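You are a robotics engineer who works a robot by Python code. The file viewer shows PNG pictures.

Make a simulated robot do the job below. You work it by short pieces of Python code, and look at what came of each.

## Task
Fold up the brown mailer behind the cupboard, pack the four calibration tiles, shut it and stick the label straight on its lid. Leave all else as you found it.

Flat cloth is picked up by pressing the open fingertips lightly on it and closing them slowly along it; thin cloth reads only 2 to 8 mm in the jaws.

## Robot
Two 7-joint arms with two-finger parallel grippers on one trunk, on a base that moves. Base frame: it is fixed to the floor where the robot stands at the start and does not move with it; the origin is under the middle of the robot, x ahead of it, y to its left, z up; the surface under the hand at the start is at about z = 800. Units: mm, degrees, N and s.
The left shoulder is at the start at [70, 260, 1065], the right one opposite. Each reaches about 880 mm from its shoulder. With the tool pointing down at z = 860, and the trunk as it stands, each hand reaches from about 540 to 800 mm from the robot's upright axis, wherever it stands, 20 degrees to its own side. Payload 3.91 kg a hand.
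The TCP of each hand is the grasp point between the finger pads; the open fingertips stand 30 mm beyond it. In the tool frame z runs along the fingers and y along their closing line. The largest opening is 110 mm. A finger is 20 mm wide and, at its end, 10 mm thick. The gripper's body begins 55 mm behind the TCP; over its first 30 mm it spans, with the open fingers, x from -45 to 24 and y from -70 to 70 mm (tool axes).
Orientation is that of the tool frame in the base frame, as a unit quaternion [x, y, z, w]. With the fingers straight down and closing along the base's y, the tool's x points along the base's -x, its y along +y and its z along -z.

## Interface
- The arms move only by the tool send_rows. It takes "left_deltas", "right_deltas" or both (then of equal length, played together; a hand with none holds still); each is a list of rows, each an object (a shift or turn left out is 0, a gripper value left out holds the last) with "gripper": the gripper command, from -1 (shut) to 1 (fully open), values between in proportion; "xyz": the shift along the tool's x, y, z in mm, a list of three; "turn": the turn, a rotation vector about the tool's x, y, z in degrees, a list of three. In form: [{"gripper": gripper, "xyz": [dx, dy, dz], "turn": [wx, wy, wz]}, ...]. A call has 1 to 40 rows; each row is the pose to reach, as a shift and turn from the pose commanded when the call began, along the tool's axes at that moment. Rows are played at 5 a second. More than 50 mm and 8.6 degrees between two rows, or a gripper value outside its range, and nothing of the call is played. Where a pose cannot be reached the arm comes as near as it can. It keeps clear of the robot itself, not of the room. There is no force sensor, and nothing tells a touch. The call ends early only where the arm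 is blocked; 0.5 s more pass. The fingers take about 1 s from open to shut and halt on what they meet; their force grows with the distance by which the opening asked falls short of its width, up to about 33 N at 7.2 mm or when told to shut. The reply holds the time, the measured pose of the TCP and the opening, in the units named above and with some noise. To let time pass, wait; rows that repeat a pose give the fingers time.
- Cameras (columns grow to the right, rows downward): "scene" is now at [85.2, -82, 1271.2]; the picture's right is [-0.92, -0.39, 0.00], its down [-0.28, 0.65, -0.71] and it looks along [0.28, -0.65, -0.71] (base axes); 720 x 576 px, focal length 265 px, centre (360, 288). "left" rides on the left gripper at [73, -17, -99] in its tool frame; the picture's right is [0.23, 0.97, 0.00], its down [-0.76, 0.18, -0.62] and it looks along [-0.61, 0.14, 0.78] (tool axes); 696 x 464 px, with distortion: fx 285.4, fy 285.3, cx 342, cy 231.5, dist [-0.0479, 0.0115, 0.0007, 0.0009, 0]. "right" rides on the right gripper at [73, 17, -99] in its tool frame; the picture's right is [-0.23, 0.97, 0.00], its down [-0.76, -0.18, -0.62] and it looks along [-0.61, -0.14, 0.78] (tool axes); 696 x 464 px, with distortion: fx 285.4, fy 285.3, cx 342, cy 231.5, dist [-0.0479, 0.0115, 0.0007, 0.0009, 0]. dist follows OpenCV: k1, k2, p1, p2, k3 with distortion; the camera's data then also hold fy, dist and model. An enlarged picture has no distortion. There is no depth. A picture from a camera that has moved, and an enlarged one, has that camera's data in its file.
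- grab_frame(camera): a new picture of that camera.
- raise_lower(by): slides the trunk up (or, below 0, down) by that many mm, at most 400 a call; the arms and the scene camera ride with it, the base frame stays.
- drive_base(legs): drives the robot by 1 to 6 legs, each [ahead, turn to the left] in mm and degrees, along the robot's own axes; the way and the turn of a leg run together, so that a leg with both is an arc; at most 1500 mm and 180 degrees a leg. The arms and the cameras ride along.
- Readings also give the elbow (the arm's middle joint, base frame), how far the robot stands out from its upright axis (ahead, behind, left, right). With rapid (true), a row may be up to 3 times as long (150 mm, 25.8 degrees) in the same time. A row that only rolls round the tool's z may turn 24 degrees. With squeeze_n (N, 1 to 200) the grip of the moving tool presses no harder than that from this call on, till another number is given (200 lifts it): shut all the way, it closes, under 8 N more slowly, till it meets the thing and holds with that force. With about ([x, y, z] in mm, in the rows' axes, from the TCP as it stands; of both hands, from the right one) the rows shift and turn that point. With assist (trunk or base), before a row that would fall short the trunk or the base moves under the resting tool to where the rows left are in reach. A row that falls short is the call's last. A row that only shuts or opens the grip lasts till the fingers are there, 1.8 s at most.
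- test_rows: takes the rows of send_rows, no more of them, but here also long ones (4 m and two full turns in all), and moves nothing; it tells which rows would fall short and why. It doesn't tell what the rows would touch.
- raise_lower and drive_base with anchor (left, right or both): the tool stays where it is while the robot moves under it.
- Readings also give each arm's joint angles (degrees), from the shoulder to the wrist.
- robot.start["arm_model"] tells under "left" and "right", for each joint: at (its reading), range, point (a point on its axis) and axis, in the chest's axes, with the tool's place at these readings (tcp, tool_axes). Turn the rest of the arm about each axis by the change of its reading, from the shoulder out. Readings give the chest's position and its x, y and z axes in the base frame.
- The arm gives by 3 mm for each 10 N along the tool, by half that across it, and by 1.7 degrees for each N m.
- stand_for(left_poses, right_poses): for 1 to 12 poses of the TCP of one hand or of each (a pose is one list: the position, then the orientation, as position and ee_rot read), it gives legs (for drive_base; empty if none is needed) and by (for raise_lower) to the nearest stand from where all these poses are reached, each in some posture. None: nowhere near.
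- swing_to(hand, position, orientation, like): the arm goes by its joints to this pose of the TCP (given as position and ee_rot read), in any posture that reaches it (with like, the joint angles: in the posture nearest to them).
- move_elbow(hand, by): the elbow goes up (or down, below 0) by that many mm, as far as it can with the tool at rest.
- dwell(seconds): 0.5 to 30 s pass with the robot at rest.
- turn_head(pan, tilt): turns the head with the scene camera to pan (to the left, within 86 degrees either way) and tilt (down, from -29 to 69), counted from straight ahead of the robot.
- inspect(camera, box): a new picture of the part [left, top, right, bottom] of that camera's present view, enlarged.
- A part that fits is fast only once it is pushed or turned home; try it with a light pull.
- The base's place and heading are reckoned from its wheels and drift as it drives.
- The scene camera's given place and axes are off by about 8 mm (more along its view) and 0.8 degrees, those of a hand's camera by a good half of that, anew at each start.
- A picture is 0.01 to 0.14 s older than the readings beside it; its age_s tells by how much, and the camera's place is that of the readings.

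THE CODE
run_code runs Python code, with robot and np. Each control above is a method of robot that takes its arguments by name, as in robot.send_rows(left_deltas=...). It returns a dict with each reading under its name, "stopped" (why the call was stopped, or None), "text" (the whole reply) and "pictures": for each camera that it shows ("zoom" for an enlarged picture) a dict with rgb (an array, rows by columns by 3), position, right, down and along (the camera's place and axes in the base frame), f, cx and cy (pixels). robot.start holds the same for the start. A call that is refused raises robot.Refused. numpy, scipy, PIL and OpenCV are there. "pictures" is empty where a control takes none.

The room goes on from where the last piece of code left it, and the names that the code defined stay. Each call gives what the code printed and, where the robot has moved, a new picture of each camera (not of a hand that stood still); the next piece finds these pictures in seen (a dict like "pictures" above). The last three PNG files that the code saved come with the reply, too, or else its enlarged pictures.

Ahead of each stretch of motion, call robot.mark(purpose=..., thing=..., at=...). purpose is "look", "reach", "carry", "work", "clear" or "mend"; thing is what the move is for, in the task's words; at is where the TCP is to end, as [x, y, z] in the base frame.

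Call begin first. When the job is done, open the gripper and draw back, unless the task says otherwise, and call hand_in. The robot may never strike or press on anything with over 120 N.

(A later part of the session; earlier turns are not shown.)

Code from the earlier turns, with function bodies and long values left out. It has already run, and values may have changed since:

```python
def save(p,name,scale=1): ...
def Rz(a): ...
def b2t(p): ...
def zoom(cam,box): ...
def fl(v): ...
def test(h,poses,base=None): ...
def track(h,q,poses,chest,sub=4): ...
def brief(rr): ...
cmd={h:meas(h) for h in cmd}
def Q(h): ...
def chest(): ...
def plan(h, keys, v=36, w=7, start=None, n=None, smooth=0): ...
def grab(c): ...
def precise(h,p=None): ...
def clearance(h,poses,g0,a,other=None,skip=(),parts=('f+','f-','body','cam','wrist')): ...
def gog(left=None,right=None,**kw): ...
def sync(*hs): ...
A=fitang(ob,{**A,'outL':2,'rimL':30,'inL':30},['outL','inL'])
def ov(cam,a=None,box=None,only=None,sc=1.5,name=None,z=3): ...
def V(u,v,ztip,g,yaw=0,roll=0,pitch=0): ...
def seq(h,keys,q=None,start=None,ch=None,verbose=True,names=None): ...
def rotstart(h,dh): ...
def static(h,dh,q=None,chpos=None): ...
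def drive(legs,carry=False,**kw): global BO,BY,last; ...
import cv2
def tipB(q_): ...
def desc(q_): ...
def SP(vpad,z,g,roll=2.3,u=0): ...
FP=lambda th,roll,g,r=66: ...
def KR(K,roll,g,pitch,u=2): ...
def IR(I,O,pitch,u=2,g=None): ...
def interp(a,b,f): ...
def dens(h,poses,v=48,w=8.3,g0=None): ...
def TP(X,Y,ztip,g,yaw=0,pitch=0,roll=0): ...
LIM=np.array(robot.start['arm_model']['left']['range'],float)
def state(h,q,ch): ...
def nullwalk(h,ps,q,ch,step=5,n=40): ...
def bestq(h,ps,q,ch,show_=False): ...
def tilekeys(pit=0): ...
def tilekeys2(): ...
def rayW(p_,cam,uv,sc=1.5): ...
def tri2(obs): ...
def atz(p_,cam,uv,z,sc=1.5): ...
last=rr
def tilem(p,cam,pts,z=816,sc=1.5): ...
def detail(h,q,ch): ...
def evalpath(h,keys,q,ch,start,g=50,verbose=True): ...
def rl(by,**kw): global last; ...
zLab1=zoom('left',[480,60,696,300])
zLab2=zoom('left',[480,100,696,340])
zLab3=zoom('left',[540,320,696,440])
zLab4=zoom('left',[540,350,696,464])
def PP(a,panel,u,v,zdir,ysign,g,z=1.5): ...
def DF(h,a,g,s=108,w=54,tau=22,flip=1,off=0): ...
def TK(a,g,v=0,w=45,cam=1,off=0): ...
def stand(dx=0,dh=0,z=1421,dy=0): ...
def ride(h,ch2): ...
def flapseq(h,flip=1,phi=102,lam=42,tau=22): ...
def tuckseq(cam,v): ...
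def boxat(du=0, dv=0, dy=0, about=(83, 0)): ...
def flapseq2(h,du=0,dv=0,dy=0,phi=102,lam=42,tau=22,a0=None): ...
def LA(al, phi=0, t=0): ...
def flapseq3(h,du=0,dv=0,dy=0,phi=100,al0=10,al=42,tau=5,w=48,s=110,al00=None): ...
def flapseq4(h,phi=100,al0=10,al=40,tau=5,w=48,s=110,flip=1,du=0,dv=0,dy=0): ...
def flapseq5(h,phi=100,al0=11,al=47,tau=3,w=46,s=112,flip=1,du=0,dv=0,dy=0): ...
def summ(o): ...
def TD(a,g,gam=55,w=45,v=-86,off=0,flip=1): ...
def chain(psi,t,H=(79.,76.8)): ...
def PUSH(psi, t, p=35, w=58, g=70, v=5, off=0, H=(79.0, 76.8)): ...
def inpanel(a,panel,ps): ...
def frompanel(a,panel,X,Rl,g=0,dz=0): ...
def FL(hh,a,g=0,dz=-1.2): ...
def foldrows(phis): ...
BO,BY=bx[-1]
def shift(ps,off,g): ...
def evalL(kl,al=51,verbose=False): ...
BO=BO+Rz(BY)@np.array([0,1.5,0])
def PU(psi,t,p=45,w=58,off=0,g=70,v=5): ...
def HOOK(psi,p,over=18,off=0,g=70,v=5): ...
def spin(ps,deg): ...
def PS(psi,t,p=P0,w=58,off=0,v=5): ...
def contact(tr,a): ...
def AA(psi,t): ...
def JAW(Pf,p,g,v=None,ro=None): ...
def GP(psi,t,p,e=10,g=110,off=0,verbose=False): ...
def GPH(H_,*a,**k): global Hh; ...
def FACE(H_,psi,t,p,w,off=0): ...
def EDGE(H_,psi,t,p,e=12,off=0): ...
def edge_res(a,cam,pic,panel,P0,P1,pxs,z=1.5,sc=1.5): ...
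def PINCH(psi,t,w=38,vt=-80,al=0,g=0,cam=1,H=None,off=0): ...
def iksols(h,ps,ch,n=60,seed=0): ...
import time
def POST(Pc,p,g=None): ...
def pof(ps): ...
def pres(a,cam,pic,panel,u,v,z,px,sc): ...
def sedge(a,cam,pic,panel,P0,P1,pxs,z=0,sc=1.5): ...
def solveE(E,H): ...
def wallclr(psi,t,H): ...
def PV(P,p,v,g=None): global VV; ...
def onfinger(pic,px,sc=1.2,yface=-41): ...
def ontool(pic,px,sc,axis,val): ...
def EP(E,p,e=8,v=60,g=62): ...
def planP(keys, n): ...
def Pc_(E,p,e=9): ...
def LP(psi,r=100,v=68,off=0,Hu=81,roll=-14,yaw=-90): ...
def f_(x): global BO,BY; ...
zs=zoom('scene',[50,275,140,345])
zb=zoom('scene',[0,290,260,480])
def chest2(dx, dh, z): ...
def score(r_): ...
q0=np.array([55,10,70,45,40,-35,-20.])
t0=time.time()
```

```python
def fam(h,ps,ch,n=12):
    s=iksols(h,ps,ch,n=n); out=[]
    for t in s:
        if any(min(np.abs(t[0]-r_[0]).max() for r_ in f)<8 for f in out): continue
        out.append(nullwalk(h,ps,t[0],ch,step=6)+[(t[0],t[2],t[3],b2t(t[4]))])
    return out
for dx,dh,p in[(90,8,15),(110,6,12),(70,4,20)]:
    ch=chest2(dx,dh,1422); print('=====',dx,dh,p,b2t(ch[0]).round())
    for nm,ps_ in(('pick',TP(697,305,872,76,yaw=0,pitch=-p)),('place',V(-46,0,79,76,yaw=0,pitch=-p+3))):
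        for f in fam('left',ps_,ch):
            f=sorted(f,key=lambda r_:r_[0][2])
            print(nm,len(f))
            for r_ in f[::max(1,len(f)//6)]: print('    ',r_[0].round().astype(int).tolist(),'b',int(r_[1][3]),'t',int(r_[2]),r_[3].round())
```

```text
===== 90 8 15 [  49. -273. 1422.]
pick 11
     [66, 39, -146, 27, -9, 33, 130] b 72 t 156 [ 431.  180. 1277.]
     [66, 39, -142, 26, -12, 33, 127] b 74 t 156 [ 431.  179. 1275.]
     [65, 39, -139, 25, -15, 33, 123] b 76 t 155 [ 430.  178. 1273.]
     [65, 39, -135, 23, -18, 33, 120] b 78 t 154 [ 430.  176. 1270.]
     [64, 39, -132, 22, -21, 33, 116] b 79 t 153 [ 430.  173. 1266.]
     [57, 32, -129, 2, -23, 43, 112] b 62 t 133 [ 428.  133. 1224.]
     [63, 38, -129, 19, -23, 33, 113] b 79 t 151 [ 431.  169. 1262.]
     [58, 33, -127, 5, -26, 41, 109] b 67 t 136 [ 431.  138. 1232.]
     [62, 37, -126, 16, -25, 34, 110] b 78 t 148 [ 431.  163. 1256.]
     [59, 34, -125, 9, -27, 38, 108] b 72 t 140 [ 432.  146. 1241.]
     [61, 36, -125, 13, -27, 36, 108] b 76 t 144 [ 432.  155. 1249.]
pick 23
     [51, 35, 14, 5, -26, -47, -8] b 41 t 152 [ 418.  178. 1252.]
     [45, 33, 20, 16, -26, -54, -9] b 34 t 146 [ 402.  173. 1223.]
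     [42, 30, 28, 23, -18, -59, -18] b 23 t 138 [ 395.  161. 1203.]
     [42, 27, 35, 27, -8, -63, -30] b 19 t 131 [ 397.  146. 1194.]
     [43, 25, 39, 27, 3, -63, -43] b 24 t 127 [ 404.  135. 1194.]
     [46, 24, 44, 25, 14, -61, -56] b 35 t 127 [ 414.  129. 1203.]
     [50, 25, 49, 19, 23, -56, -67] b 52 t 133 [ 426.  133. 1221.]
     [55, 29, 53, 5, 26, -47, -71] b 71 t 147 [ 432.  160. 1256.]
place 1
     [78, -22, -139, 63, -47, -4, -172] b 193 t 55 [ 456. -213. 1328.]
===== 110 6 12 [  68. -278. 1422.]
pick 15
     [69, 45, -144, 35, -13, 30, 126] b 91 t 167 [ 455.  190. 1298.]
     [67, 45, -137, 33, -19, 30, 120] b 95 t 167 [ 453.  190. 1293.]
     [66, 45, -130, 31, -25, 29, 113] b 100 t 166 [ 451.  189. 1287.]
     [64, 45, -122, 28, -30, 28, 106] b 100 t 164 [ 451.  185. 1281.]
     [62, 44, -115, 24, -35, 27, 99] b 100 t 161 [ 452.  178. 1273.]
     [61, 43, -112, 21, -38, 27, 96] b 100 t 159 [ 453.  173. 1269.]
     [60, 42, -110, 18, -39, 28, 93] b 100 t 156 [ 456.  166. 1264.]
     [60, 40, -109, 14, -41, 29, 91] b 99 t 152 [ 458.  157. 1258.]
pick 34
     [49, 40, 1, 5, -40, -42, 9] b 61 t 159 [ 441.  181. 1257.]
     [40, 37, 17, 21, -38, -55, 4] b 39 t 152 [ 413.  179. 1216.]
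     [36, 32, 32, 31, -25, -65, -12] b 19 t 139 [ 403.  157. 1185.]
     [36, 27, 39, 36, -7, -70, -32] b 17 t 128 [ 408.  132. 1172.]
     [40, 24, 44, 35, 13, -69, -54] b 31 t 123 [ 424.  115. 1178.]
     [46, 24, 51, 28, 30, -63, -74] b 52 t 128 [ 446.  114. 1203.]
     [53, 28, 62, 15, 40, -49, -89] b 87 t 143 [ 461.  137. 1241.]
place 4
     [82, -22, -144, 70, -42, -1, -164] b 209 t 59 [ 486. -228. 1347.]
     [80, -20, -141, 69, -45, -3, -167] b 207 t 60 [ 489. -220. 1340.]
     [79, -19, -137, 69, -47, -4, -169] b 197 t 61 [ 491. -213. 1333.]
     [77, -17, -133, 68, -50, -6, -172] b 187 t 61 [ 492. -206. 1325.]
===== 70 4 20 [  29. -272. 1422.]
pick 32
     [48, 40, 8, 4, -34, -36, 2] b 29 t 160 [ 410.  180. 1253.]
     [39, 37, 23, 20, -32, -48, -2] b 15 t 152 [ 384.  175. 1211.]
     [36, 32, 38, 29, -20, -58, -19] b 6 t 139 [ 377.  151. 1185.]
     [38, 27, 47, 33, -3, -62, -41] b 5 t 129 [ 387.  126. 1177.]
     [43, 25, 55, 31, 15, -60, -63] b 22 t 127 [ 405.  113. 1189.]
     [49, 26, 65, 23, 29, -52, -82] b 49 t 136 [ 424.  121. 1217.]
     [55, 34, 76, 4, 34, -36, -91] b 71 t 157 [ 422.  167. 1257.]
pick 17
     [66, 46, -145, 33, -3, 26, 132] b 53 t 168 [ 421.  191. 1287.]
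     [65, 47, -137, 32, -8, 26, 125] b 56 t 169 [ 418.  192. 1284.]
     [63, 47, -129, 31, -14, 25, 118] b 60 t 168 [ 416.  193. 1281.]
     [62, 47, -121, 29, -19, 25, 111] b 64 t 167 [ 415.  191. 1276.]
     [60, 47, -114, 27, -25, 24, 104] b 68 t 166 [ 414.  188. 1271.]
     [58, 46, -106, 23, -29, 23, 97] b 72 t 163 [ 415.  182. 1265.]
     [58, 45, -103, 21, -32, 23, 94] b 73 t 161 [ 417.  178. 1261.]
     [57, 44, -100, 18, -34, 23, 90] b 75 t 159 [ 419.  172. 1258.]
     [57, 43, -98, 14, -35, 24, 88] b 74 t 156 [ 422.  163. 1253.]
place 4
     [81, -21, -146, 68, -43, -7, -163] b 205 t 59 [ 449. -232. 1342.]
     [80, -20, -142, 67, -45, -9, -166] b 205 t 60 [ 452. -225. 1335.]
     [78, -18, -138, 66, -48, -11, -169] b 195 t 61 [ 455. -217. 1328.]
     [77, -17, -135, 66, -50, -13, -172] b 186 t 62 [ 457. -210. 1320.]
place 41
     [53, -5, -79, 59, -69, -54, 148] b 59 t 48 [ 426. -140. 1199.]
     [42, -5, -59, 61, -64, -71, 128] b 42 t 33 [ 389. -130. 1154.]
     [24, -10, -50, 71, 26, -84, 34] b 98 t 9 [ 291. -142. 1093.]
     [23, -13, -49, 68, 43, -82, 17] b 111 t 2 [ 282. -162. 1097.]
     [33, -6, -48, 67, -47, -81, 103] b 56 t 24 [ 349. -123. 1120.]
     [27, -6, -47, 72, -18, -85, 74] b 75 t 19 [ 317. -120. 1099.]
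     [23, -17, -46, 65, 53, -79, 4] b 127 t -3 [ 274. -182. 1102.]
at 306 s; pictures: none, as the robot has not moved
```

```python
for dx,dh,p in[(90,7,18),(105,7,15)]:
    ch=chest2(dx,dh,1422); print('=====',dx,dh,p,b2t(ch[0]).round(),'R static',static('right',dh,chpos=ch[0]))
    for nm,ps_ in(('pick',TP(695,305,872,76,yaw=180,pitch=-p)),('place',V(-46,0,79,76,yaw=180,pitch=-p+3))):
        for f in fam('left',ps_,ch,n=16):
            f=sorted(f,key=lambda r_:r_[0][2])
            print(nm,len(f))
            for r_ in f[::max(1,len(f)//7)]: print('    ',r_[0].round().astype(int).tolist(),'b',int(r_[1][3]),'t',int(r_[2]),r_[3].round())
```

```text
===== 90 7 18 [  49. -274. 1422.] R static [ 42. 307. 725. 226. 202.]
pick 6
     [50, 39, -4, 4, -40, -33, -168] b 42 t 156 [ 420.  183. 1256.]
     [48, 39, -3, 8, -41, -35, -166] b 40 t 156 [ 413.  185. 1248.]
     [46, 39, 0, 12, -41, -37, -166] b 37 t 155 [ 406.  187. 1240.]
     [44, 38, 4, 15, -41, -40, -168] b 33 t 154 [ 400.  187. 1232.]
     [43, 38, 8, 17, -40, -43, -169] b 29 t 153 [ 395.  186. 1225.]
     [41, 37, 11, 20, -39, -46, -172] b 26 t 151 [ 391.  185. 1218.]
pick 18
     [69, 44, -144, 36, -7, 25, -51] b 63 t 166 [ 429.  198. 1295.]
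     [67, 45, -137, 35, -13, 25, -58] b 67 t 166 [ 426.  200. 1292.]
     [66, 45, -129, 34, -19, 24, -65] b 70 t 166 [ 423.  200. 1287.]
     [64, 45, -121, 32, -24, 23, -72] b 74 t 165 [ 421.  199. 1282.]
     [62, 45, -113, 29, -29, 22, -79] b 78 t 163 [ 421.  197. 1276.]
     [60, 44, -105, 26, -33, 21, -85] b 82 t 161 [ 421.  192. 1270.]
     [58, 35, -99, 4, -40, 28, -98] b 79 t 141 [ 440.  140. 1244.]
     [58, 37, -96, 7, -41, 25, -99] b 81 t 145 [ 438.  149. 1248.]
     [58, 39, -94, 11, -41, 22, -100] b 82 t 149 [ 435.  159. 1253.]
place 41
     [60, -10, -97, 59, -68, -38, -19] b 90 t 51 [ 451. -155. 1237.]
     [51, -9, -78, 58, -70, -54, -33] b 55 t 40 [ 429. -141. 1196.]
     [42, -8, -61, 59, -67, -69, -50] b 40 t 27 [ 397. -134. 1159.]
     [23, -13, -52, 70, 30, -85, -151] b 97 t 3 [ 295. -147. 1095.]
     [36, -9, -51, 63, -59, -78, -66] b 46 t 19 [ 369. -129. 1133.]
     [22, -17, -50, 66, 50, -82, -171] b 116 t -5 [ 284. -174. 1102.]
     [33, -9, -48, 65, -52, -81, -74] b 52 t 17 [ 357. -128. 1123.]
     [31, -9, -47, 67, -45, -83, -83] b 58 t 15 [ 345. -126. 1115.]
     [29, -9, -47, 69, -36, -85, -91] b 64 t 14 [ 335. -125. 1108.]
===== 105 7 15 [  64. -276. 1422.] R static [ 39. 292. 728. 230. 202.]
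pick 19
     [70, 45, -145, 38, -10, 26, -53] b 78 t 168 [ 444.  199. 1302.]
     [68, 46, -137, 37, -16, 26, -59] b 81 t 168 [ 440.  201. 1298.]
     [67, 46, -129, 35, -22, 25, -66] b 85 t 168 [ 438.  201. 1293.]
     [65, 46, -122, 33, -27, 24, -73] b 89 t 167 [ 436.  200. 1287.]
     [63, 46, -114, 30, -32, 22, -79] b 93 t 165 [ 435.  197. 1281.]
     [61, 45, -106, 27, -37, 21, -86] b 93 t 163 [ 435.  193. 1274.]
     [58, 35, -102, 2, -43, 30, -98] b 89 t 140 [ 456.  134. 1242.]
     [58, 36, -99, 5, -44, 27, -100] b 91 t 143 [ 455.  142. 1248.]
     [58, 38, -95, 8, -45, 23, -101] b 93 t 147 [ 452.  151. 1253.]
     [58, 40, -93, 12, -45, 21, -101] b 94 t 151 [ 448.  161. 1257.]
pick 8
     [51, 39, -9, 4, -44, -34, -163] b 57 t 158 [ 435.  183. 1259.]
     [49, 40, -7, 8, -45, -35, -162] b 55 t 157 [ 428.  186. 1252.]
     [47, 40, -4, 12, -45, -38, -162] b 52 t 157 [ 421.  188. 1244.]
     [45, 40, 0, 15, -44, -41, -163] b 48 t 156 [ 414.  189. 1236.]
     [43, 39, 4, 17, -44, -44, -165] b 44 t 155 [ 409.  189. 1229.]
     [41, 38, 8, 19, -43, -46, -167] b 41 t 153 [ 405.  188. 1222.]
     [40, 38, 12, 21, -41, -49, -169] b 35 t 152 [ 401.  186. 1216.]
     [39, 37, 15, 23, -40, -52, -172] b 30 t 150 [ 397.  183. 1209.]
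place 54
     [80, -22, -141, 68, -46, -5, 13] b 204 t 57 [ 477. -220. 1337.]
     [69, -13, -115, 64, -62, -22, -5] b 134 t 58 [ 480. -176. 1279.]
     [56, -9, -88, 59, -72, -43, -23] b 70 t 47 [ 458. -149. 1219.]
     [44, -9, -62, 58, -74, -66, -42] b 34 t 28 [ 417. -140. 1165.]
     [22, -16, -51, 68, 47, -87, -168] b 100 t -2 [ 299. -168. 1098.]
     [22, -11, -48, 74, 8, -89, -133] b 79 t 8 [ 309. -135. 1090.]
     [23, -10, -45, 73, -15, -89, -114] b 72 t 10 [ 318. -131. 1092.]
     [25, -10, -42, 71, -33, -88, -98] b 64 t 10 [ 331. -131. 1099.]
at 306 s; pictures: none, as the robot has not moved
```

```python
PP=16
def worst(h,ps,ch,n=10):
    F=fam(h,ps,ch,n=n); al=[r_ for f in F for r_ in f]
    if not al: return None
    return 'board %d..%d cup %d wall %d back %d q4 %d..%d'%(min(r_[1][3] for r_ in al),max(r_[1][3] for r_ in al),min(r_[1][2] for r_ in al),min(r_[1][0] for r_ in al),min(r_[1][1] for r_ in al),min(r_[0][3] for r_ in al),max(r_[0][3] for r_ in al))
tl=b2t(cmd['left'][0]+cmd['left'][1][:,2]*30); print(tl)
k1=[TP(tl[0]+2,tl[1]+3,905,0,yaw=-93,roll=-13),TP(600,-305,945,30,yaw=-125,roll=-7,pitch=-8),TP(650,-295,975,70,yaw=-165,roll=0,pitch=-PP)]
o=seq('left',k1)
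for k in k1: print(worst('left',k,chest()))
print(test('left',dens('left',k1)))
ch2=chest2(100,7,1422)
print('after drive',static('left',7,q=o[-1][0],chpos=ch2[0]))
Rm_=Rz(7); f=lambda X: ch2[0]+Rm_@(X-chest()[0]); print(b2t(f(k1[-1][0]+k1[-1][1][:,2]*30)))
for X,Y,z in[(735,-200,975),(740,-100,975),(740,0,975),(735,100,975),(720,200,960),(700,280,935),(695,305,905),(695,305,872)]:
    print(X,Y,z,worst('left',TP(X,Y,z,90,yaw=180,pitch=-PP),ch2))
```

```text
[ 569.3 -313.   877.9]
l 0 [31, -13, 2, 64, -7, -91, -68] e 0.0 wall 439 back 236 cup 389 board 63 table 167 trunk 15
l 1 [33, -9, -6, 67, -20, -92, -82] e 0.0 wall 412 back 233 cup 384 board 66 table 187 trunk 17
l 2 [42, -3, -17, 60, -35, -87, -101] e 0.0 wall 396 back 173 cup 377 board 66 table 218 trunk 29
board 25..101 cup 370 wall 397 back 236 q4 42..63
board 53..137 cup 365 wall 378 back 229 q4 49..68
board 73..152 cup 372 wall 396 back 173 q4 44..63
every row is in reach
after drive [460.  81. 371.  23. 244.]
[ 747.8 -228.   975.1]
735 -200 975 board 17..182 cup 320 wall 491 back 82 q4 54..71
740 -100 975 board 14..170 cup 236 wall 494 back 77 q4 60..77
740 0 975 board 14..170 cup 165 wall 523 back 77 q4 61..78
735 100 975 board 15..166 cup 112 wall 599 back 82 q4 58..74
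720 200 960 board 19..145 cup 78 wall 687 back 97 q4 51..66
700 280 935 board 27..116 cup 21 wall 708 back 117 q4 38..57
695 305 905 board 14..100 cup 7 wall 715 back 122 q4 22..47
695 305 872 board 30..90 cup 18 wall 727 back 122 q4 2..37
at 306 s; pictures: scene
```

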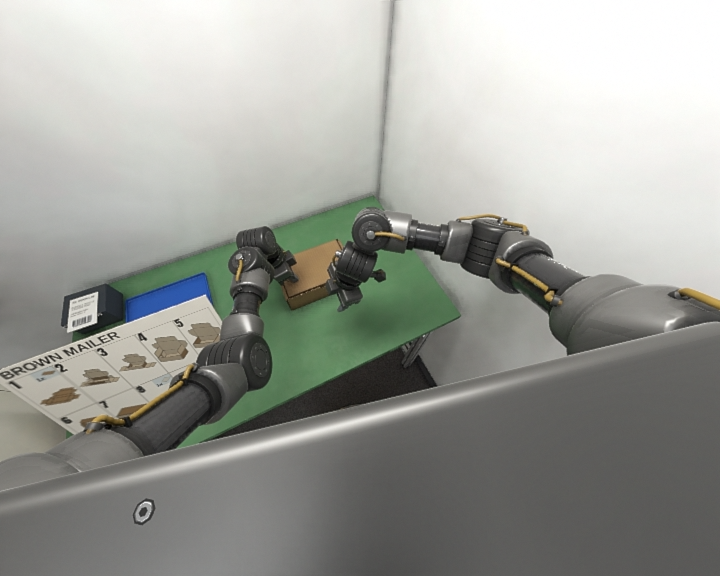

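```python
robot.mark(purpose='clear',thing='lid of the mailer',at=fl(k1[-1][0]))
ps=plan('left',k1,v=30,w=8.2,smooth=0)
ps=[(p_[0],p_[1],g) for p_,g in zip(ps,np.r_[0,np.linspace(0,96,len(ps)-1)])]
print(len(ps)); clearance('left',ps,0,A,other=(cmd['right'],62))
gog(left=ps)
print(static('left',0),static('left',7,chpos=ch2[0]))
z3=zoom('scene',[270,230,360,315]); save(z3,'z3.png',1.2); pr=ov('right',only=['lid','front','rim'],name='r.png')
```

```text
11
left {'f+': (27, 'lid', 0), 'hand': (96, 'body', 0), 'f-': (27, 'lid', 0), 'body': (105, 'rimL', 0), 'table': (182, 'body', 0), 'cam': (136, 'rimL', 0), 'wrist': (152, 'rimL', 0)}
left: P[ 571.5 -414.7 1004.2] box[ 53.2  89.9 204.2] err[-0.1  0.3  0.4] rot[ 0.2 -0.1  0.1] open 95.8 q[42, -3, -17, 60, -37, -87, -99] elbowT[ 352. -113. 1163.]
right: P[ 329.6 -474.8  963.7] box[-171.5  -17.9  163.7] err[ 0.4 -0.7  1.5] rot[ 0.3  0.2 -0.1] open 62.2 q[54, 15, -76, 92, -74, -38, 49] elbowT[ 252. -667. 1207.]
t 308.9 chest [-89.3, -245.5, 1421.9] base [-87.7, -244.1, -24.8] stopped None
["left joints allow a turn about the tool's z of: [180.0, -210.0]"]
[398. 174. 377.  72. 244.] [462.  82. 371.  23. 244.]
at 309 s; pictures: scene, left, z3.png, r.png
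```

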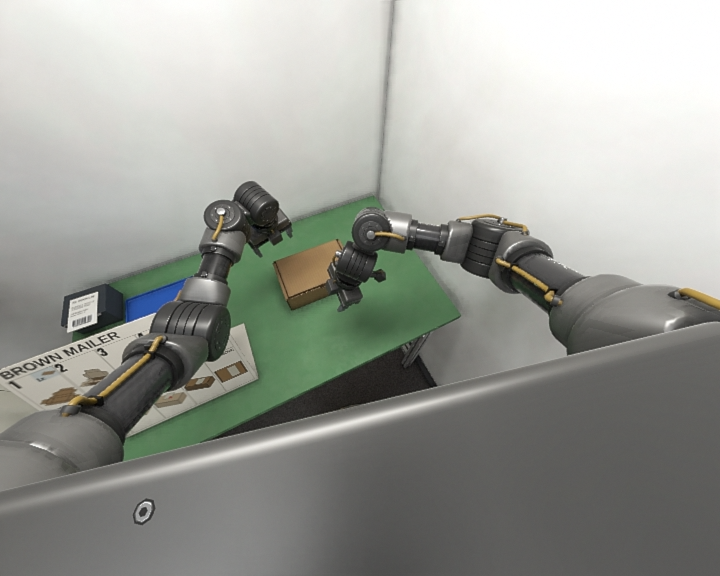

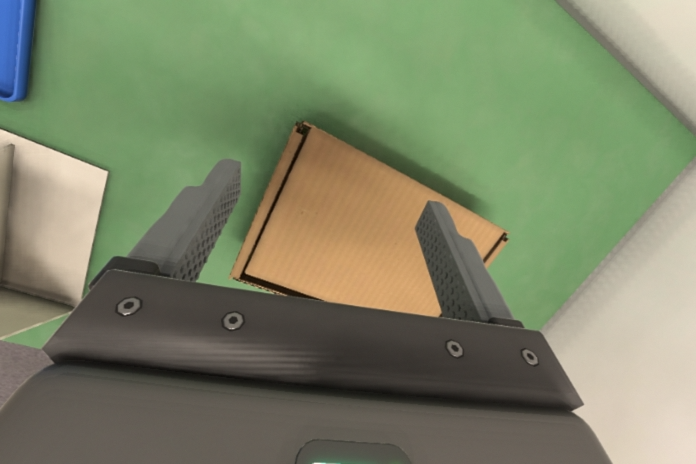

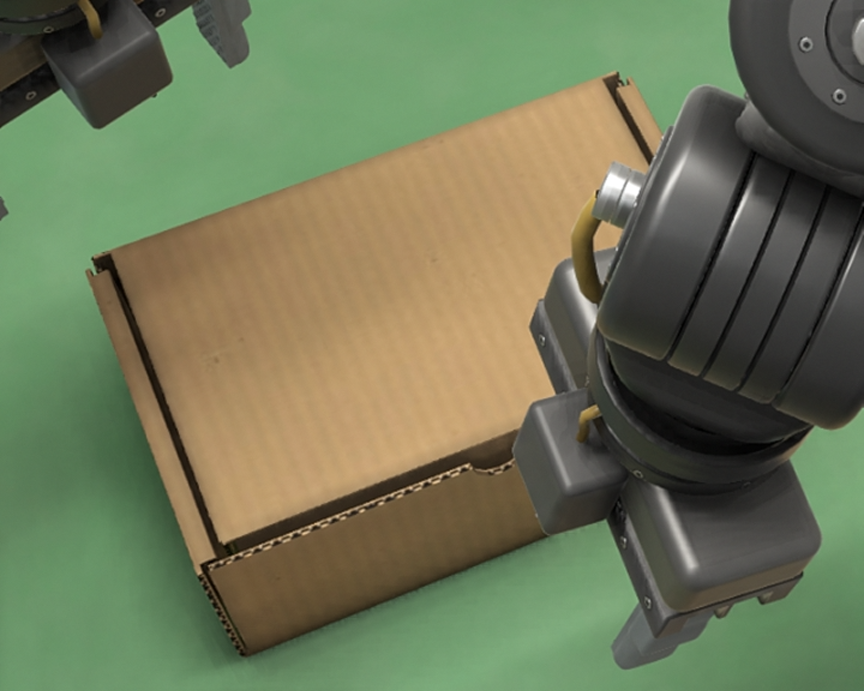

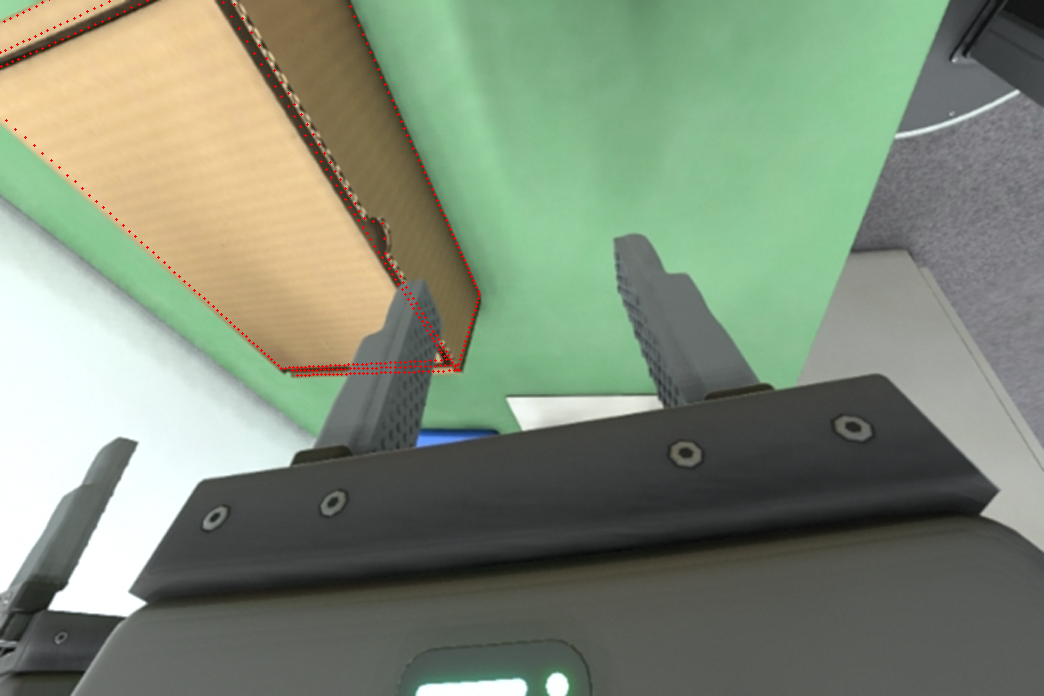

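```python
ps_=(cmd['left'][0],cmd['left'][1],96)
for r_ in nullwalk('left',ps_,Q('left'),chest(),step=8): print(r_[0].round().astype(int).tolist(),'b',int(r_[1][3]),'t',int(r_[2]),r_[3].round(),'after drive',static('left',7,q=r_[0],chpos=ch2[0])[3])
```

```text
[92, -5, -147, 60, -38, 11, 15] b 152 t 90 [ 444. -154. 1406.] after drive 192.0
[90, -3, -142, 58, -41, 9, 11] b 152 t 92 [ 446. -146. 1399.] after drive 192.0
[89, -2, -137, 57, -45, 6, 7] b 152 t 93 [ 448. -140. 1392.] after drive 192.0
[87, 0, -132, 56, -49, 4, 3] b 152 t 95 [ 449. -134. 1384.] after drive 192.0
[86, 1, -127, 55, -52, 1, 0] b 152 t 96 [ 450. -128. 1375.] after drive 192.0
[84, 2, -122, 54, -55, -2, -4] b 152 t 96 [ 450. -123. 1367.] after drive 192.0
[82, 2, -116, 52, -58, -5, -8] b 152 t 97 [ 450. -118. 1358.] after drive 192.0
[81, 3, -111, 51, -60, -9, -11] b 152 t 97 [ 449. -114. 1349.] after drive 192.0
[79, 4, -106, 50, -63, -12, -14] b 152 t 97 [ 448. -111. 1340.] after drive 189.0
[77, 4, -100, 49, -65, -16, -18] b 152 t 97 [ 447. -108. 1332.] after drive 180.0
[75, 5, -95, 48, -66, -20, -21] b 152 t 96 [ 445. -106. 1323.] after drive 171.0
[73, 5, -89, 47, -68, -24, -24] b 152 t 96 [ 443. -103. 1314.] after drive 162.0
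[72, 5, -84, 46, -69, -28, -27] b 152 t 95 [ 441. -102. 1306.] after drive 153.0
[70, 5, -78, 45, -70, -33, -30] b 146 t 94 [ 438. -100. 1297.] after drive 144.0
[68, 5, -73, 45, -71, -37, -34] b 138 t 92 [ 436.  -99. 1289.] after drive 136.0
[66, 5, -67, 44, -71, -42, -37] b 131 t 91 [ 432.  -98. 1280.] after drive 127.0
[64, 5, -62, 44, -72, -46, -40] b 123 t 89 [ 429.  -97. 1272.] after drive 118.0
[63, 4, -56, 44, -72, -51, -43] b 116 t 87 [ 425.  -97. 1263.] after drive 109.0
[61, 4, -51, 45, -71, -55, -47] b 109 t 85 [ 421.  -97. 1255.] after drive 100.0
[59, 4, -46, 45, -71, -60, -50] b 102 t 82 [ 416.  -97. 1246.] after drive 91.0
[57, 3, -41, 46, -70, -64, -54] b 96 t 80 [ 411.  -98. 1236.] after drive 82.0
[55, 2, -36, 47, -68, -68, -58] b 90 t 76 [ 405.  -99. 1227.] after drive 72.0
[53, 2, -31, 48, -66, -72, -63] b 84 t 73 [ 399. -100. 1218.] after drive 63.0
[52, 1, -27, 49, -64, -75, -67] b 80 t 69 [ 392. -102. 1208.] after drive 54.0
[50, 0, -24, 51, -60, -78, -72] b 77 t 65 [ 385. -103. 1199.] after drive 46.0
[48, -1, -22, 53, -57, -81, -78] b 74 t 61 [ 378. -105. 1191.] after drive 39.0
[47, -1, -20, 55, -52, -83, -83] b 73 t 58 [ 371. -107. 1183.] after drive 34.0
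[45, -2, -18, 57, -47, -85, -88] b 73 t 54 [ 364. -109. 1176.] after drive 29.0
[44, -2, -17, 58, -42, -86, -94] b 73 t 51 [ 358. -111. 1170.] after drive 26.0
[42, -3, -17, 61, -31, -88, -105] b 73 t 46 [ 348. -114. 1160.] after drive 22.0
[41, -4, -17, 62, -25, -88, -110] b 74 t 44 [ 343. -116. 1157.] after drive 21.0
[40, -4, -18, 63, -19, -89, -115] b 75 t 43 [ 340. -118. 1154.] after drive 21.0
[40, -4, -19, 63, -13, -89, -120] b 77 t 41 [ 336. -120. 1152.] after drive 21.0
[39, -5, -19, 64, -7, -89, -125] b 79 t 39 [ 334. -122. 1150.] after drive 21.0
[39, -5, -20, 64, -1, -89, -131] b 82 t 38 [ 332. -124. 1149.] after drive 22.0
[39, -6, -21, 64, 5, -89, -136] b 85 t 37 [ 330. -127. 1149.] after drive 23.0
[39, -6, -22, 64, 11, -89, -141] b 88 t 36 [ 329. -131. 1149.] after drive 23.0
[39, -7, -22, 63, 17, -89, -146] b 90 t 34 [ 328. -135. 1150.] after drive 24.0
[39, -7, -23, 62, 23, -89, -151] b 92 t 33 [ 327. -139. 1151.] after drive 25.0
[40, -8, -23, 61, 29, -88, -157] b 94 t 32 [ 327. -144. 1154.] after drive 27.0
[40, -9, -23, 60, 34, -87, -162] b 97 t 31 [ 327. -150. 1156.] after drive 29.0
[41, -10, -23, 59, 40, -87, -167] b 100 t 30 [ 327. -157. 1160.] after drive 32.0
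at 309 s; pictures: none, as the robot has not moved
```

```python
Rm_=Rz(7); f=lambda X: ch2[0]+Rm_@(X-chest()[0])
robot.mark(purpose='reach',thing='label',at=fl(f(cmd['left'][0])))
rr=robot.move_elbow(hand='left',by=160); last=rr; brief(rr)
sl=static('left',7,chpos=ch2[0]); sr=static('right',7,chpos=ch2[0]); print(sl,sr)
print('right tips after drive',b2t(f(cmd['right'][0]+cmd['right'][1][:,2]*30)))
if sl[3]>60 and sr[0]>30:
    drive([[100,7]])
```

```text
left: P[ 571.4 -415.2 1004. ] box[ 53.2  89.4 204. ] err[-0.  -0.2  0.2] rot[ 0.1 -0.3  0.1] open 95.8 q[75, 5, -93, 49, -67, -22, -21] elbowT[ 447. -103. 1318.]
right: P[ 329.7 -475.   963.6] box[-171.4  -18.1  163.6] err[ 0.5 -0.9  1.4] rot[ 0.3  0.2 -0.1] open 62.2 q[54, 15, -76, 92, -74, -38, 50] elbowT[ 251. -667. 1207.]
t 311.3 chest [-88.7, -246.4, 1420.9] base [-87.7, -244.1, -24.8] stopped None
[462.  82. 365. 169. 245.] [ 40. 297. 728. 229. 202.]
right tips after drive [ 532.8 -353.8  934.6]
left: P[ 683.7 -370.6 1001.2] box[154.1 155.8 201.2] err[ 2.4 -5.3 -2.6] rot[ 0.1  0.3 -0.2] open 95.8 q[75, 5, -93, 48, -67, -22, -21] elbowT[ 526.  -64. 1324.]
right: P[ 450.5 -460.7  962.3] box[-56.   20.4 162.3] err[ 2.3 -6.6  0.1] rot[ 0.3  0.4 -0.6] open 62.2 q[54, 15, -76, 92, -74, -37, 50] elbowT[ 397. -647. 1206.]
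t 313.1 chest [9.5, -284.6, 1420.9] base [7.0, -278.0, -17.6] stopped None
at 313 s; pictures: scene, right, left
```

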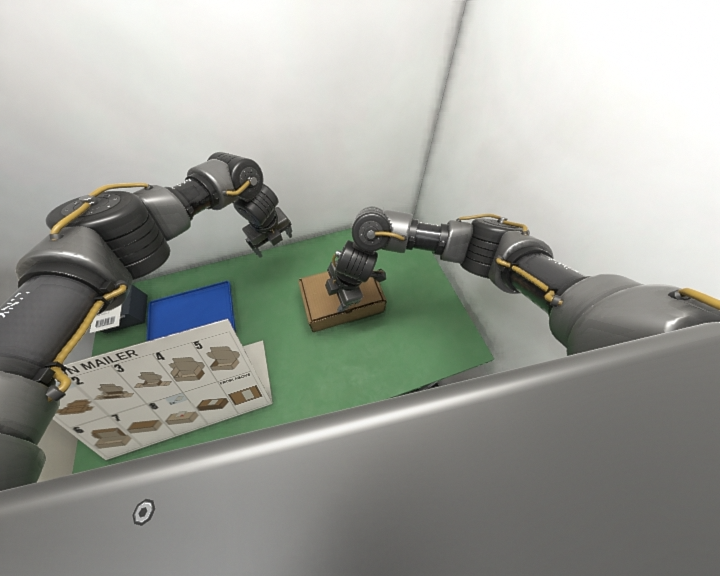

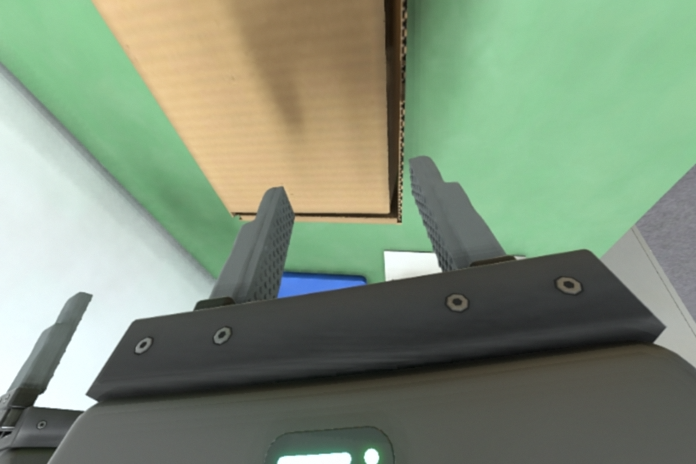

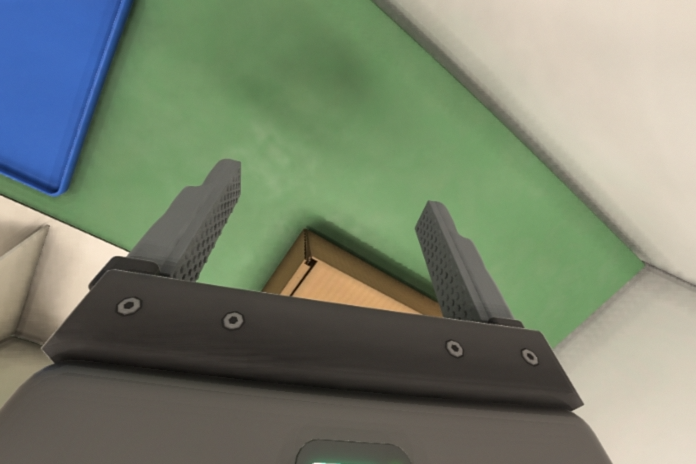

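```python
sync()
print(desc((*cmd['right'],62)))
zb=zoom('scene',[150,365,280,435]); save(zb,'b.png',1.3)
zs=zoom('scene',[70,275,160,345]); save(zs,'a.png',1.3)
z3=ov('scene',box=[290,255,400,345],only=['lid','front','rim','out'],name='c.png')
```

```text
tipc [-51.   27.4 132.7] z [ 0.2  0.2 -1. ] y [-1.  -0.1 -0.2] g 62 f+ [-81.3  25.  126.5] f- [-20.8  29.8 139. ]
at 313 s; pictures: b.png, a.png, c.png
```

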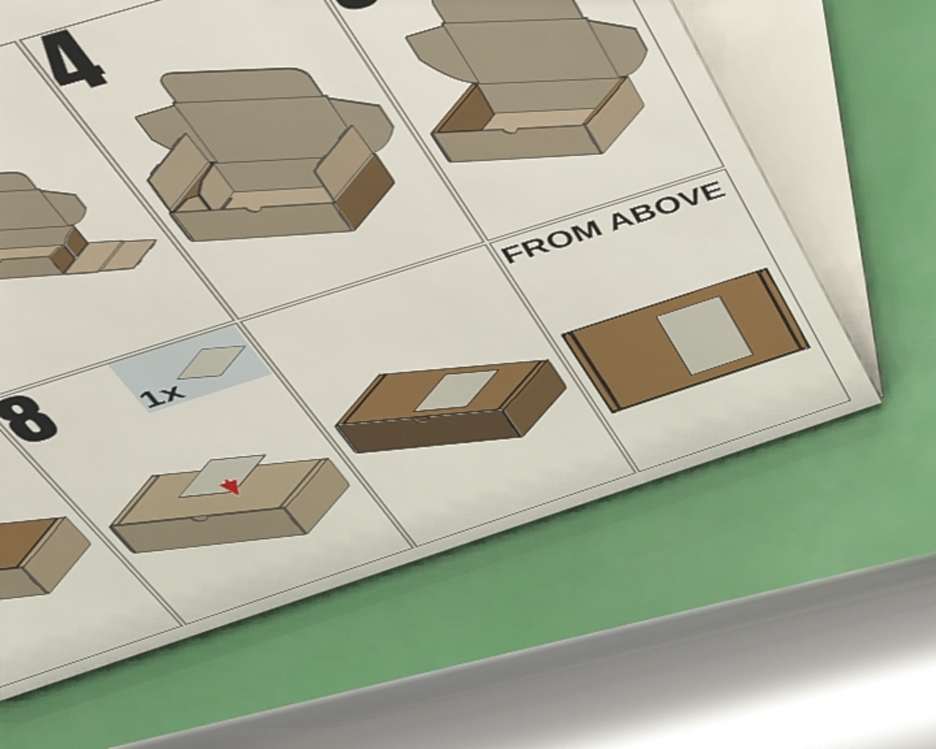

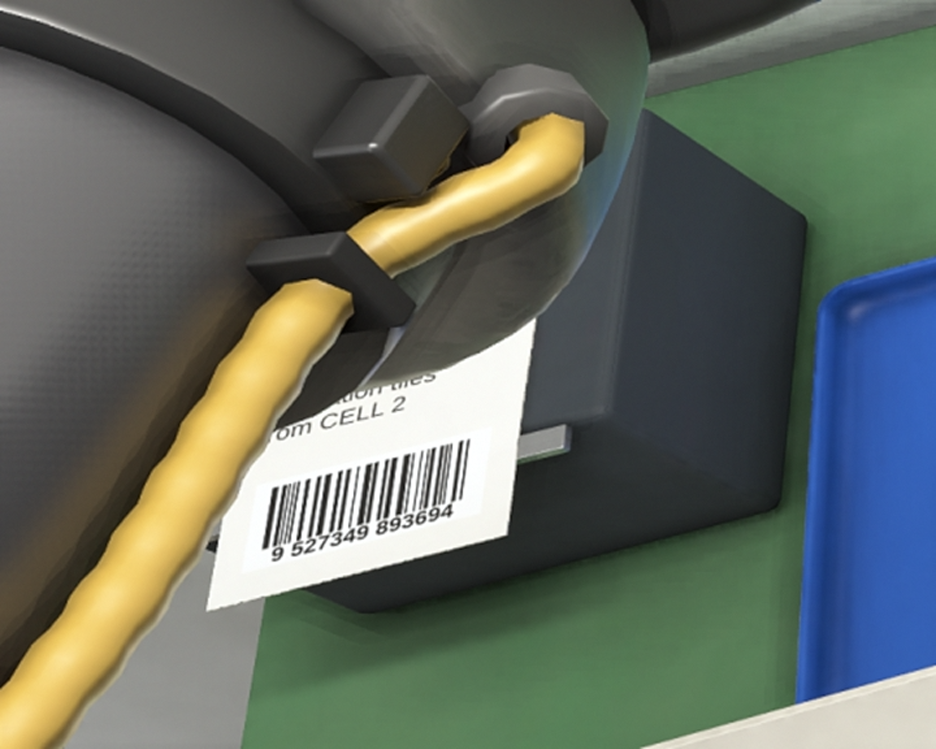

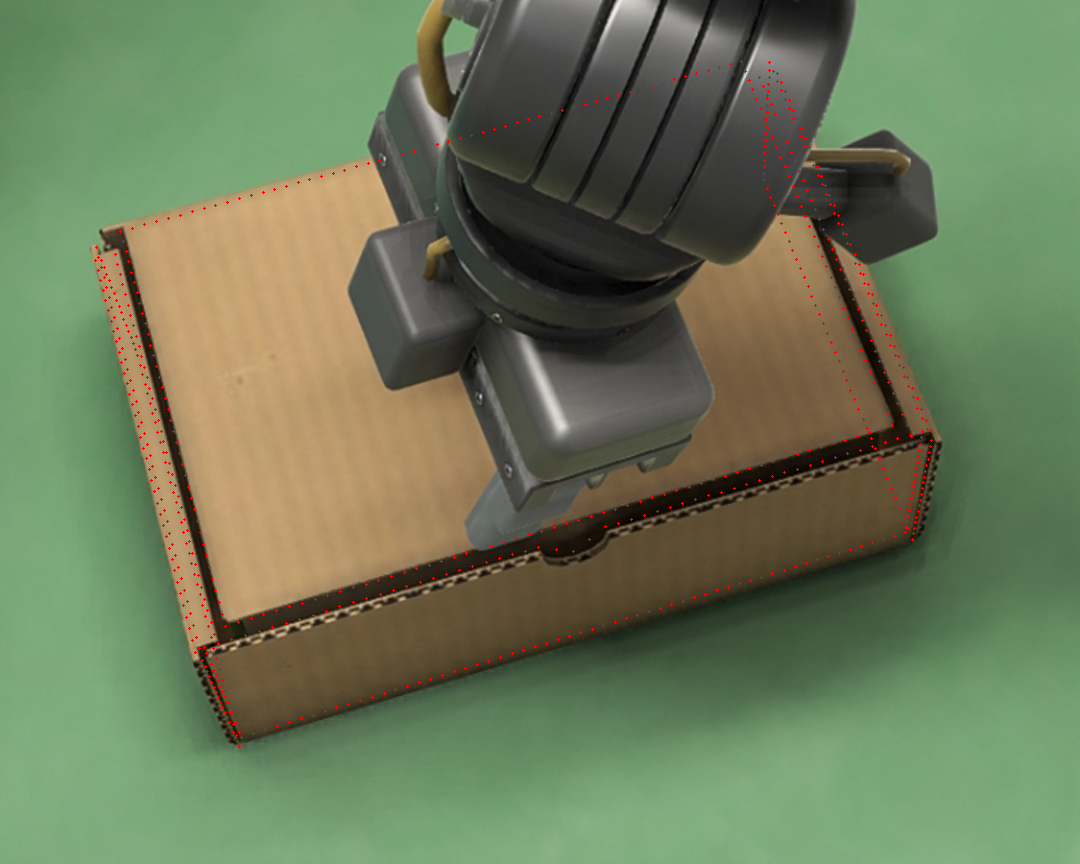

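```python
zb=zoom('scene',[220,378,270,412]); save(zb,'b.png',1.3)
for nm,px in dict(FL=(207,610),FR=(508,534),barR=(570,446)).items():
    print(nm,b2t(atz(zs,'scene',px,876,1.3)).round(1))
```

```text
FL [688.6 341.7 876. ]
FR [686.2 265.2 876. ]
barR [709.8 251.2 876. ]
at 313 s; pictures: b.png
```

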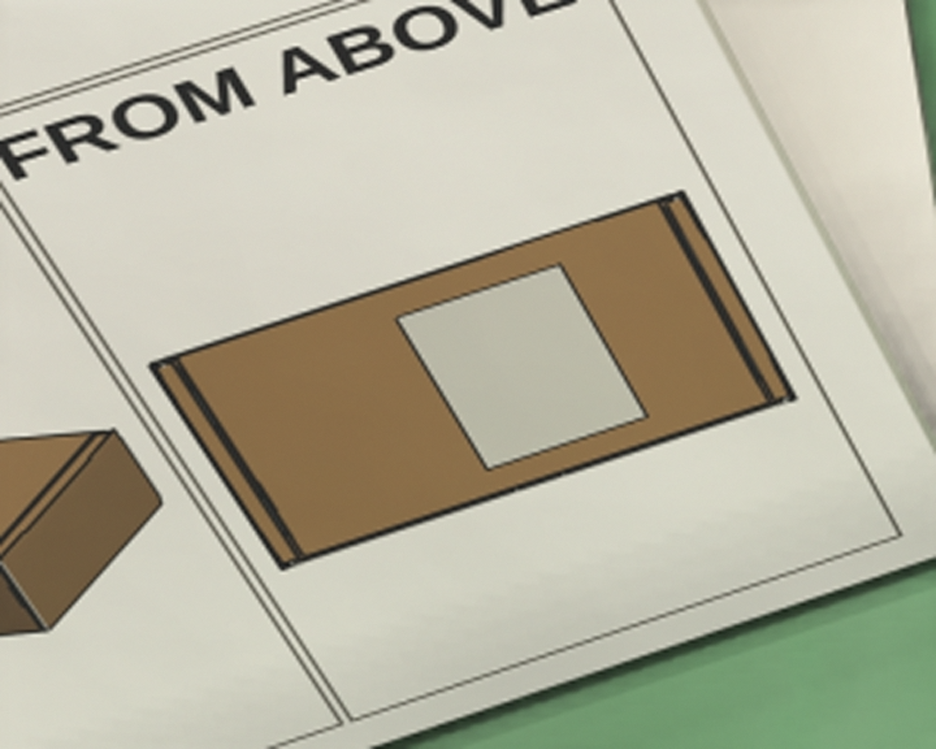

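```python
Hh_=cv2.getPerspectiveTransform(np.float32([(151,366),(683,192),(795,398),(283,569)]),np.float32([(78,122.5),(78,-122.5),(-78,-122.5),(-78,122.5)]))
Lc=cv2.perspectiveTransform(np.float32([[(397,319),(560,264),(647,416),(488,469),(182,358),(659,203),(767,402),(303,556)]]),Hh_)[0]; print(Lc.round(1),Lc[:4].mean(0))
zb=zoom('scene',[160,385,235,430]); save(zb,'b.png',1.3)
```

```text
[[  57.3   17.9]
 [  58.3  -58.1]
 [ -57.3  -58.2]
 [ -57.3   17.7]
 [  76.7  108.9]
 [  76.  -110.6]
 [ -74.5 -110.1]
 [ -73.9  111.5]] [  0.2 -20.2]
at 313 s; pictures: b.png
```

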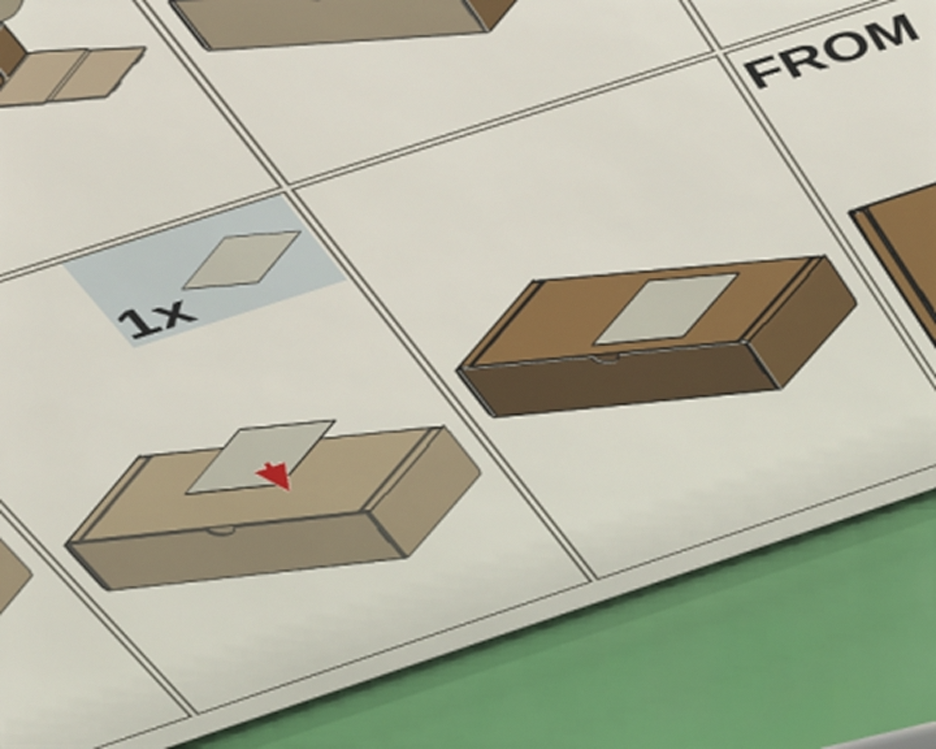

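```python
LY=-1.4
kL=[TP(742,-100,975,96,yaw=-172,pitch=-PP),TP(735,60,972,96,yaw=-180,pitch=-PP),TP(718,200,957,96,yaw=180+LY,pitch=-PP),TP(696,282,930,96,yaw=180+LY,pitch=-PP),TP(688,303,908,96,yaw=180+LY,pitch=-PP)]
o=seq('left',kL+[TP(697,303,872,96,yaw=180+LY,pitch=-PP)])
for k in kL[2:]: print(worst('left',k,chest()))
for X,Y,z in[(690,-540,940),(730,-520,940),(740,-545,960)]:
    kR=[TP(X,Y,z,62,yaw=90,roll=12,pitch=-14)]
    oR=seq('right',kR); print('   ',b2t(track('right',oR[-1][0],kR,chest())[-1][4]).round(),worst('right',kR[0],chest()))
print(test('left',dens('left',kL)))
```

```text
l 0 [75, 26, -95, 70, -63, -20, -35] e 0.0 wall 491 back 75 cup 234 board 168 table 241 trunk 107
l 1 [76, 44, -99, 73, -56, -14, -57] e 0.1 wall 623 back 78 cup 127 board 164 table 243 trunk 143
l 2 [74, 54, -101, 64, -48, -3, -74] e 0.0 wall 745 back 86 cup 74 board 142 table 228 trunk 172
l 3 [69, 57, -104, 53, -42, 6, -83] e 0.1 wall 757 back 105 cup 61 board 110 table 201 trunk 185
l 4 [66, 55, -104, 47, -39, 11, -85] e 0.0 wall 757 back 124 cup 59 board 94 table 179 trunk 183
l 5 [61, 47, -106, 32, -35, 18, -86] e 0.0 wall 746 back 119 cup 65 board 92 table 143 trunk 167
board 14..142 cup 72 wall 682 back 98 q4 53..69
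board 21..110 cup 17 wall 705 back 120 q4 41..59
board 8..94 cup 2 wall 710 back 128 q4 33..53
r 0 [63, 23, -74, 59, -62, -17, 16] e 0.0 wall -20 back 145 cup 762 board 263 table 199 trunk 102
    [ 412. -702. 1264.] board 308..432 cup 785 wall -22 back 145 q4 52..70
r 0 [67, 14, -76, 41, -60, -11, 9] e 0.0 wall 8 back 105 cup 755 board 256 table 199 trunk 99
    [ 442. -645. 1278.] board 312..427 cup 781 wall 49 back 105 q4 36..57
r 0 [69, 15, -76, 38, -62, -9, 7] e 0.0 wall 0 back 95 cup 758 board 260 table 202 trunk 101
    [ 446. -651. 1294.] board 331..453 cup 801 wall 42 back 95 q4 33..56
every row is in reach
at 313 s; pictures: scene
```

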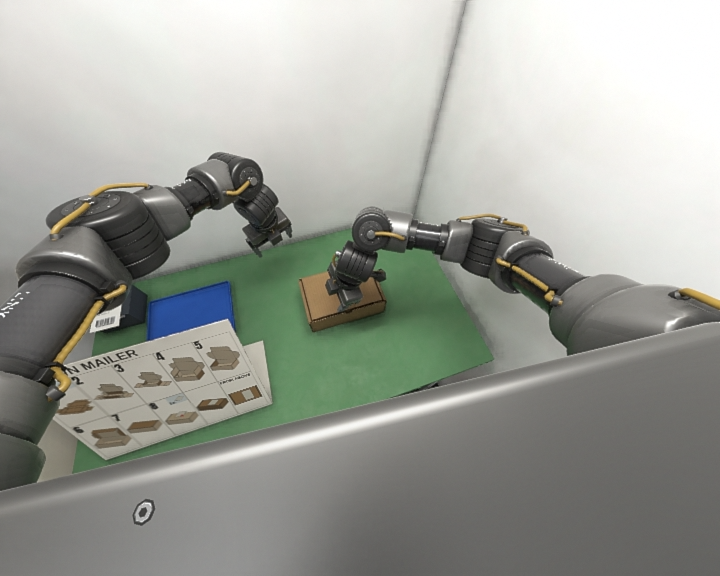

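```python
kR=[TP(640,-380,942,62,yaw=91,roll=12,pitch=-13),TP(718,-445,945,62,yaw=90,roll=12,pitch=-14),TP(738,-510,945,62,yaw=90,roll=12,pitch=-14)]
oR=seq('right',kR)
pL=plan('left',kL,v=44,w=7,smooth=1); pR=plan('right',kR,n=len(pL)-2,smooth=1)
print(len(pL))
robot.mark(purpose='reach',thing='label',at=fl(kL[-1][0]))
if min(o_[2][0] for o_ in oR)>20:
    gog(left=pL,right=pR)
    print(static('left',0),static('right',0))
    pl=grab('left'); save(pl,'l.png',1.5); precise('left',pl)
```

```text
r 0 [60, 12, -75, 70, -67, -30, 35] e 0.0 wall 40 back 193 cup 739 board 241 table 201 trunk 94
r 1 [66, 10, -76, 47, -61, -18, 18] e 0.0 wall 54 back 117 cup 778 board 295 table 207 trunk 97
r 2 [68, 12, -77, 37, -60, -10, 9] e 0.0 wall 54 back 97 cup 859 board 387 table 208 trunk 101
13
left: P[723.7 166.5 940.8] box[ 84.4 689.9 140.8] err[-2.7  2.1  4. ] rot[ 0.2 -0.3 -0.1] open 95.8 q[65, 55, -102, 46, -40, 10, -86] elbowT[ 406.  240. 1314.]
right: P[ 611.6 -649.2  976.4] box[ 139.9 -131.6  176.4] err[-3.9 -0.6  2.9] rot[-0.2 -0.  -0.1] open 62.2 q[68, 12, -80, 37, -60, -9, 10] elbowT[ 443. -629. 1290.]
t 316.3 chest [5.0, -283.6, 1422.6] base [6.5, -277.9, -17.6] stopped None
["left joints allow a turn about the tool's z of: [110.0, -360.0]", "right joints allow a turn about the tool's z of: [360.0, -230.0]"]
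[758. 131.  58.  93. 181.] [ 55. 101. 892. 420. 212.]
left true-cmd (box) [-2.56, -0.04, 2.15] rot [0.12, -0.24, -0.14] box [ 84.6 687.8 139. ]
at 316 s; pictures: scene, right, left, l.png
```

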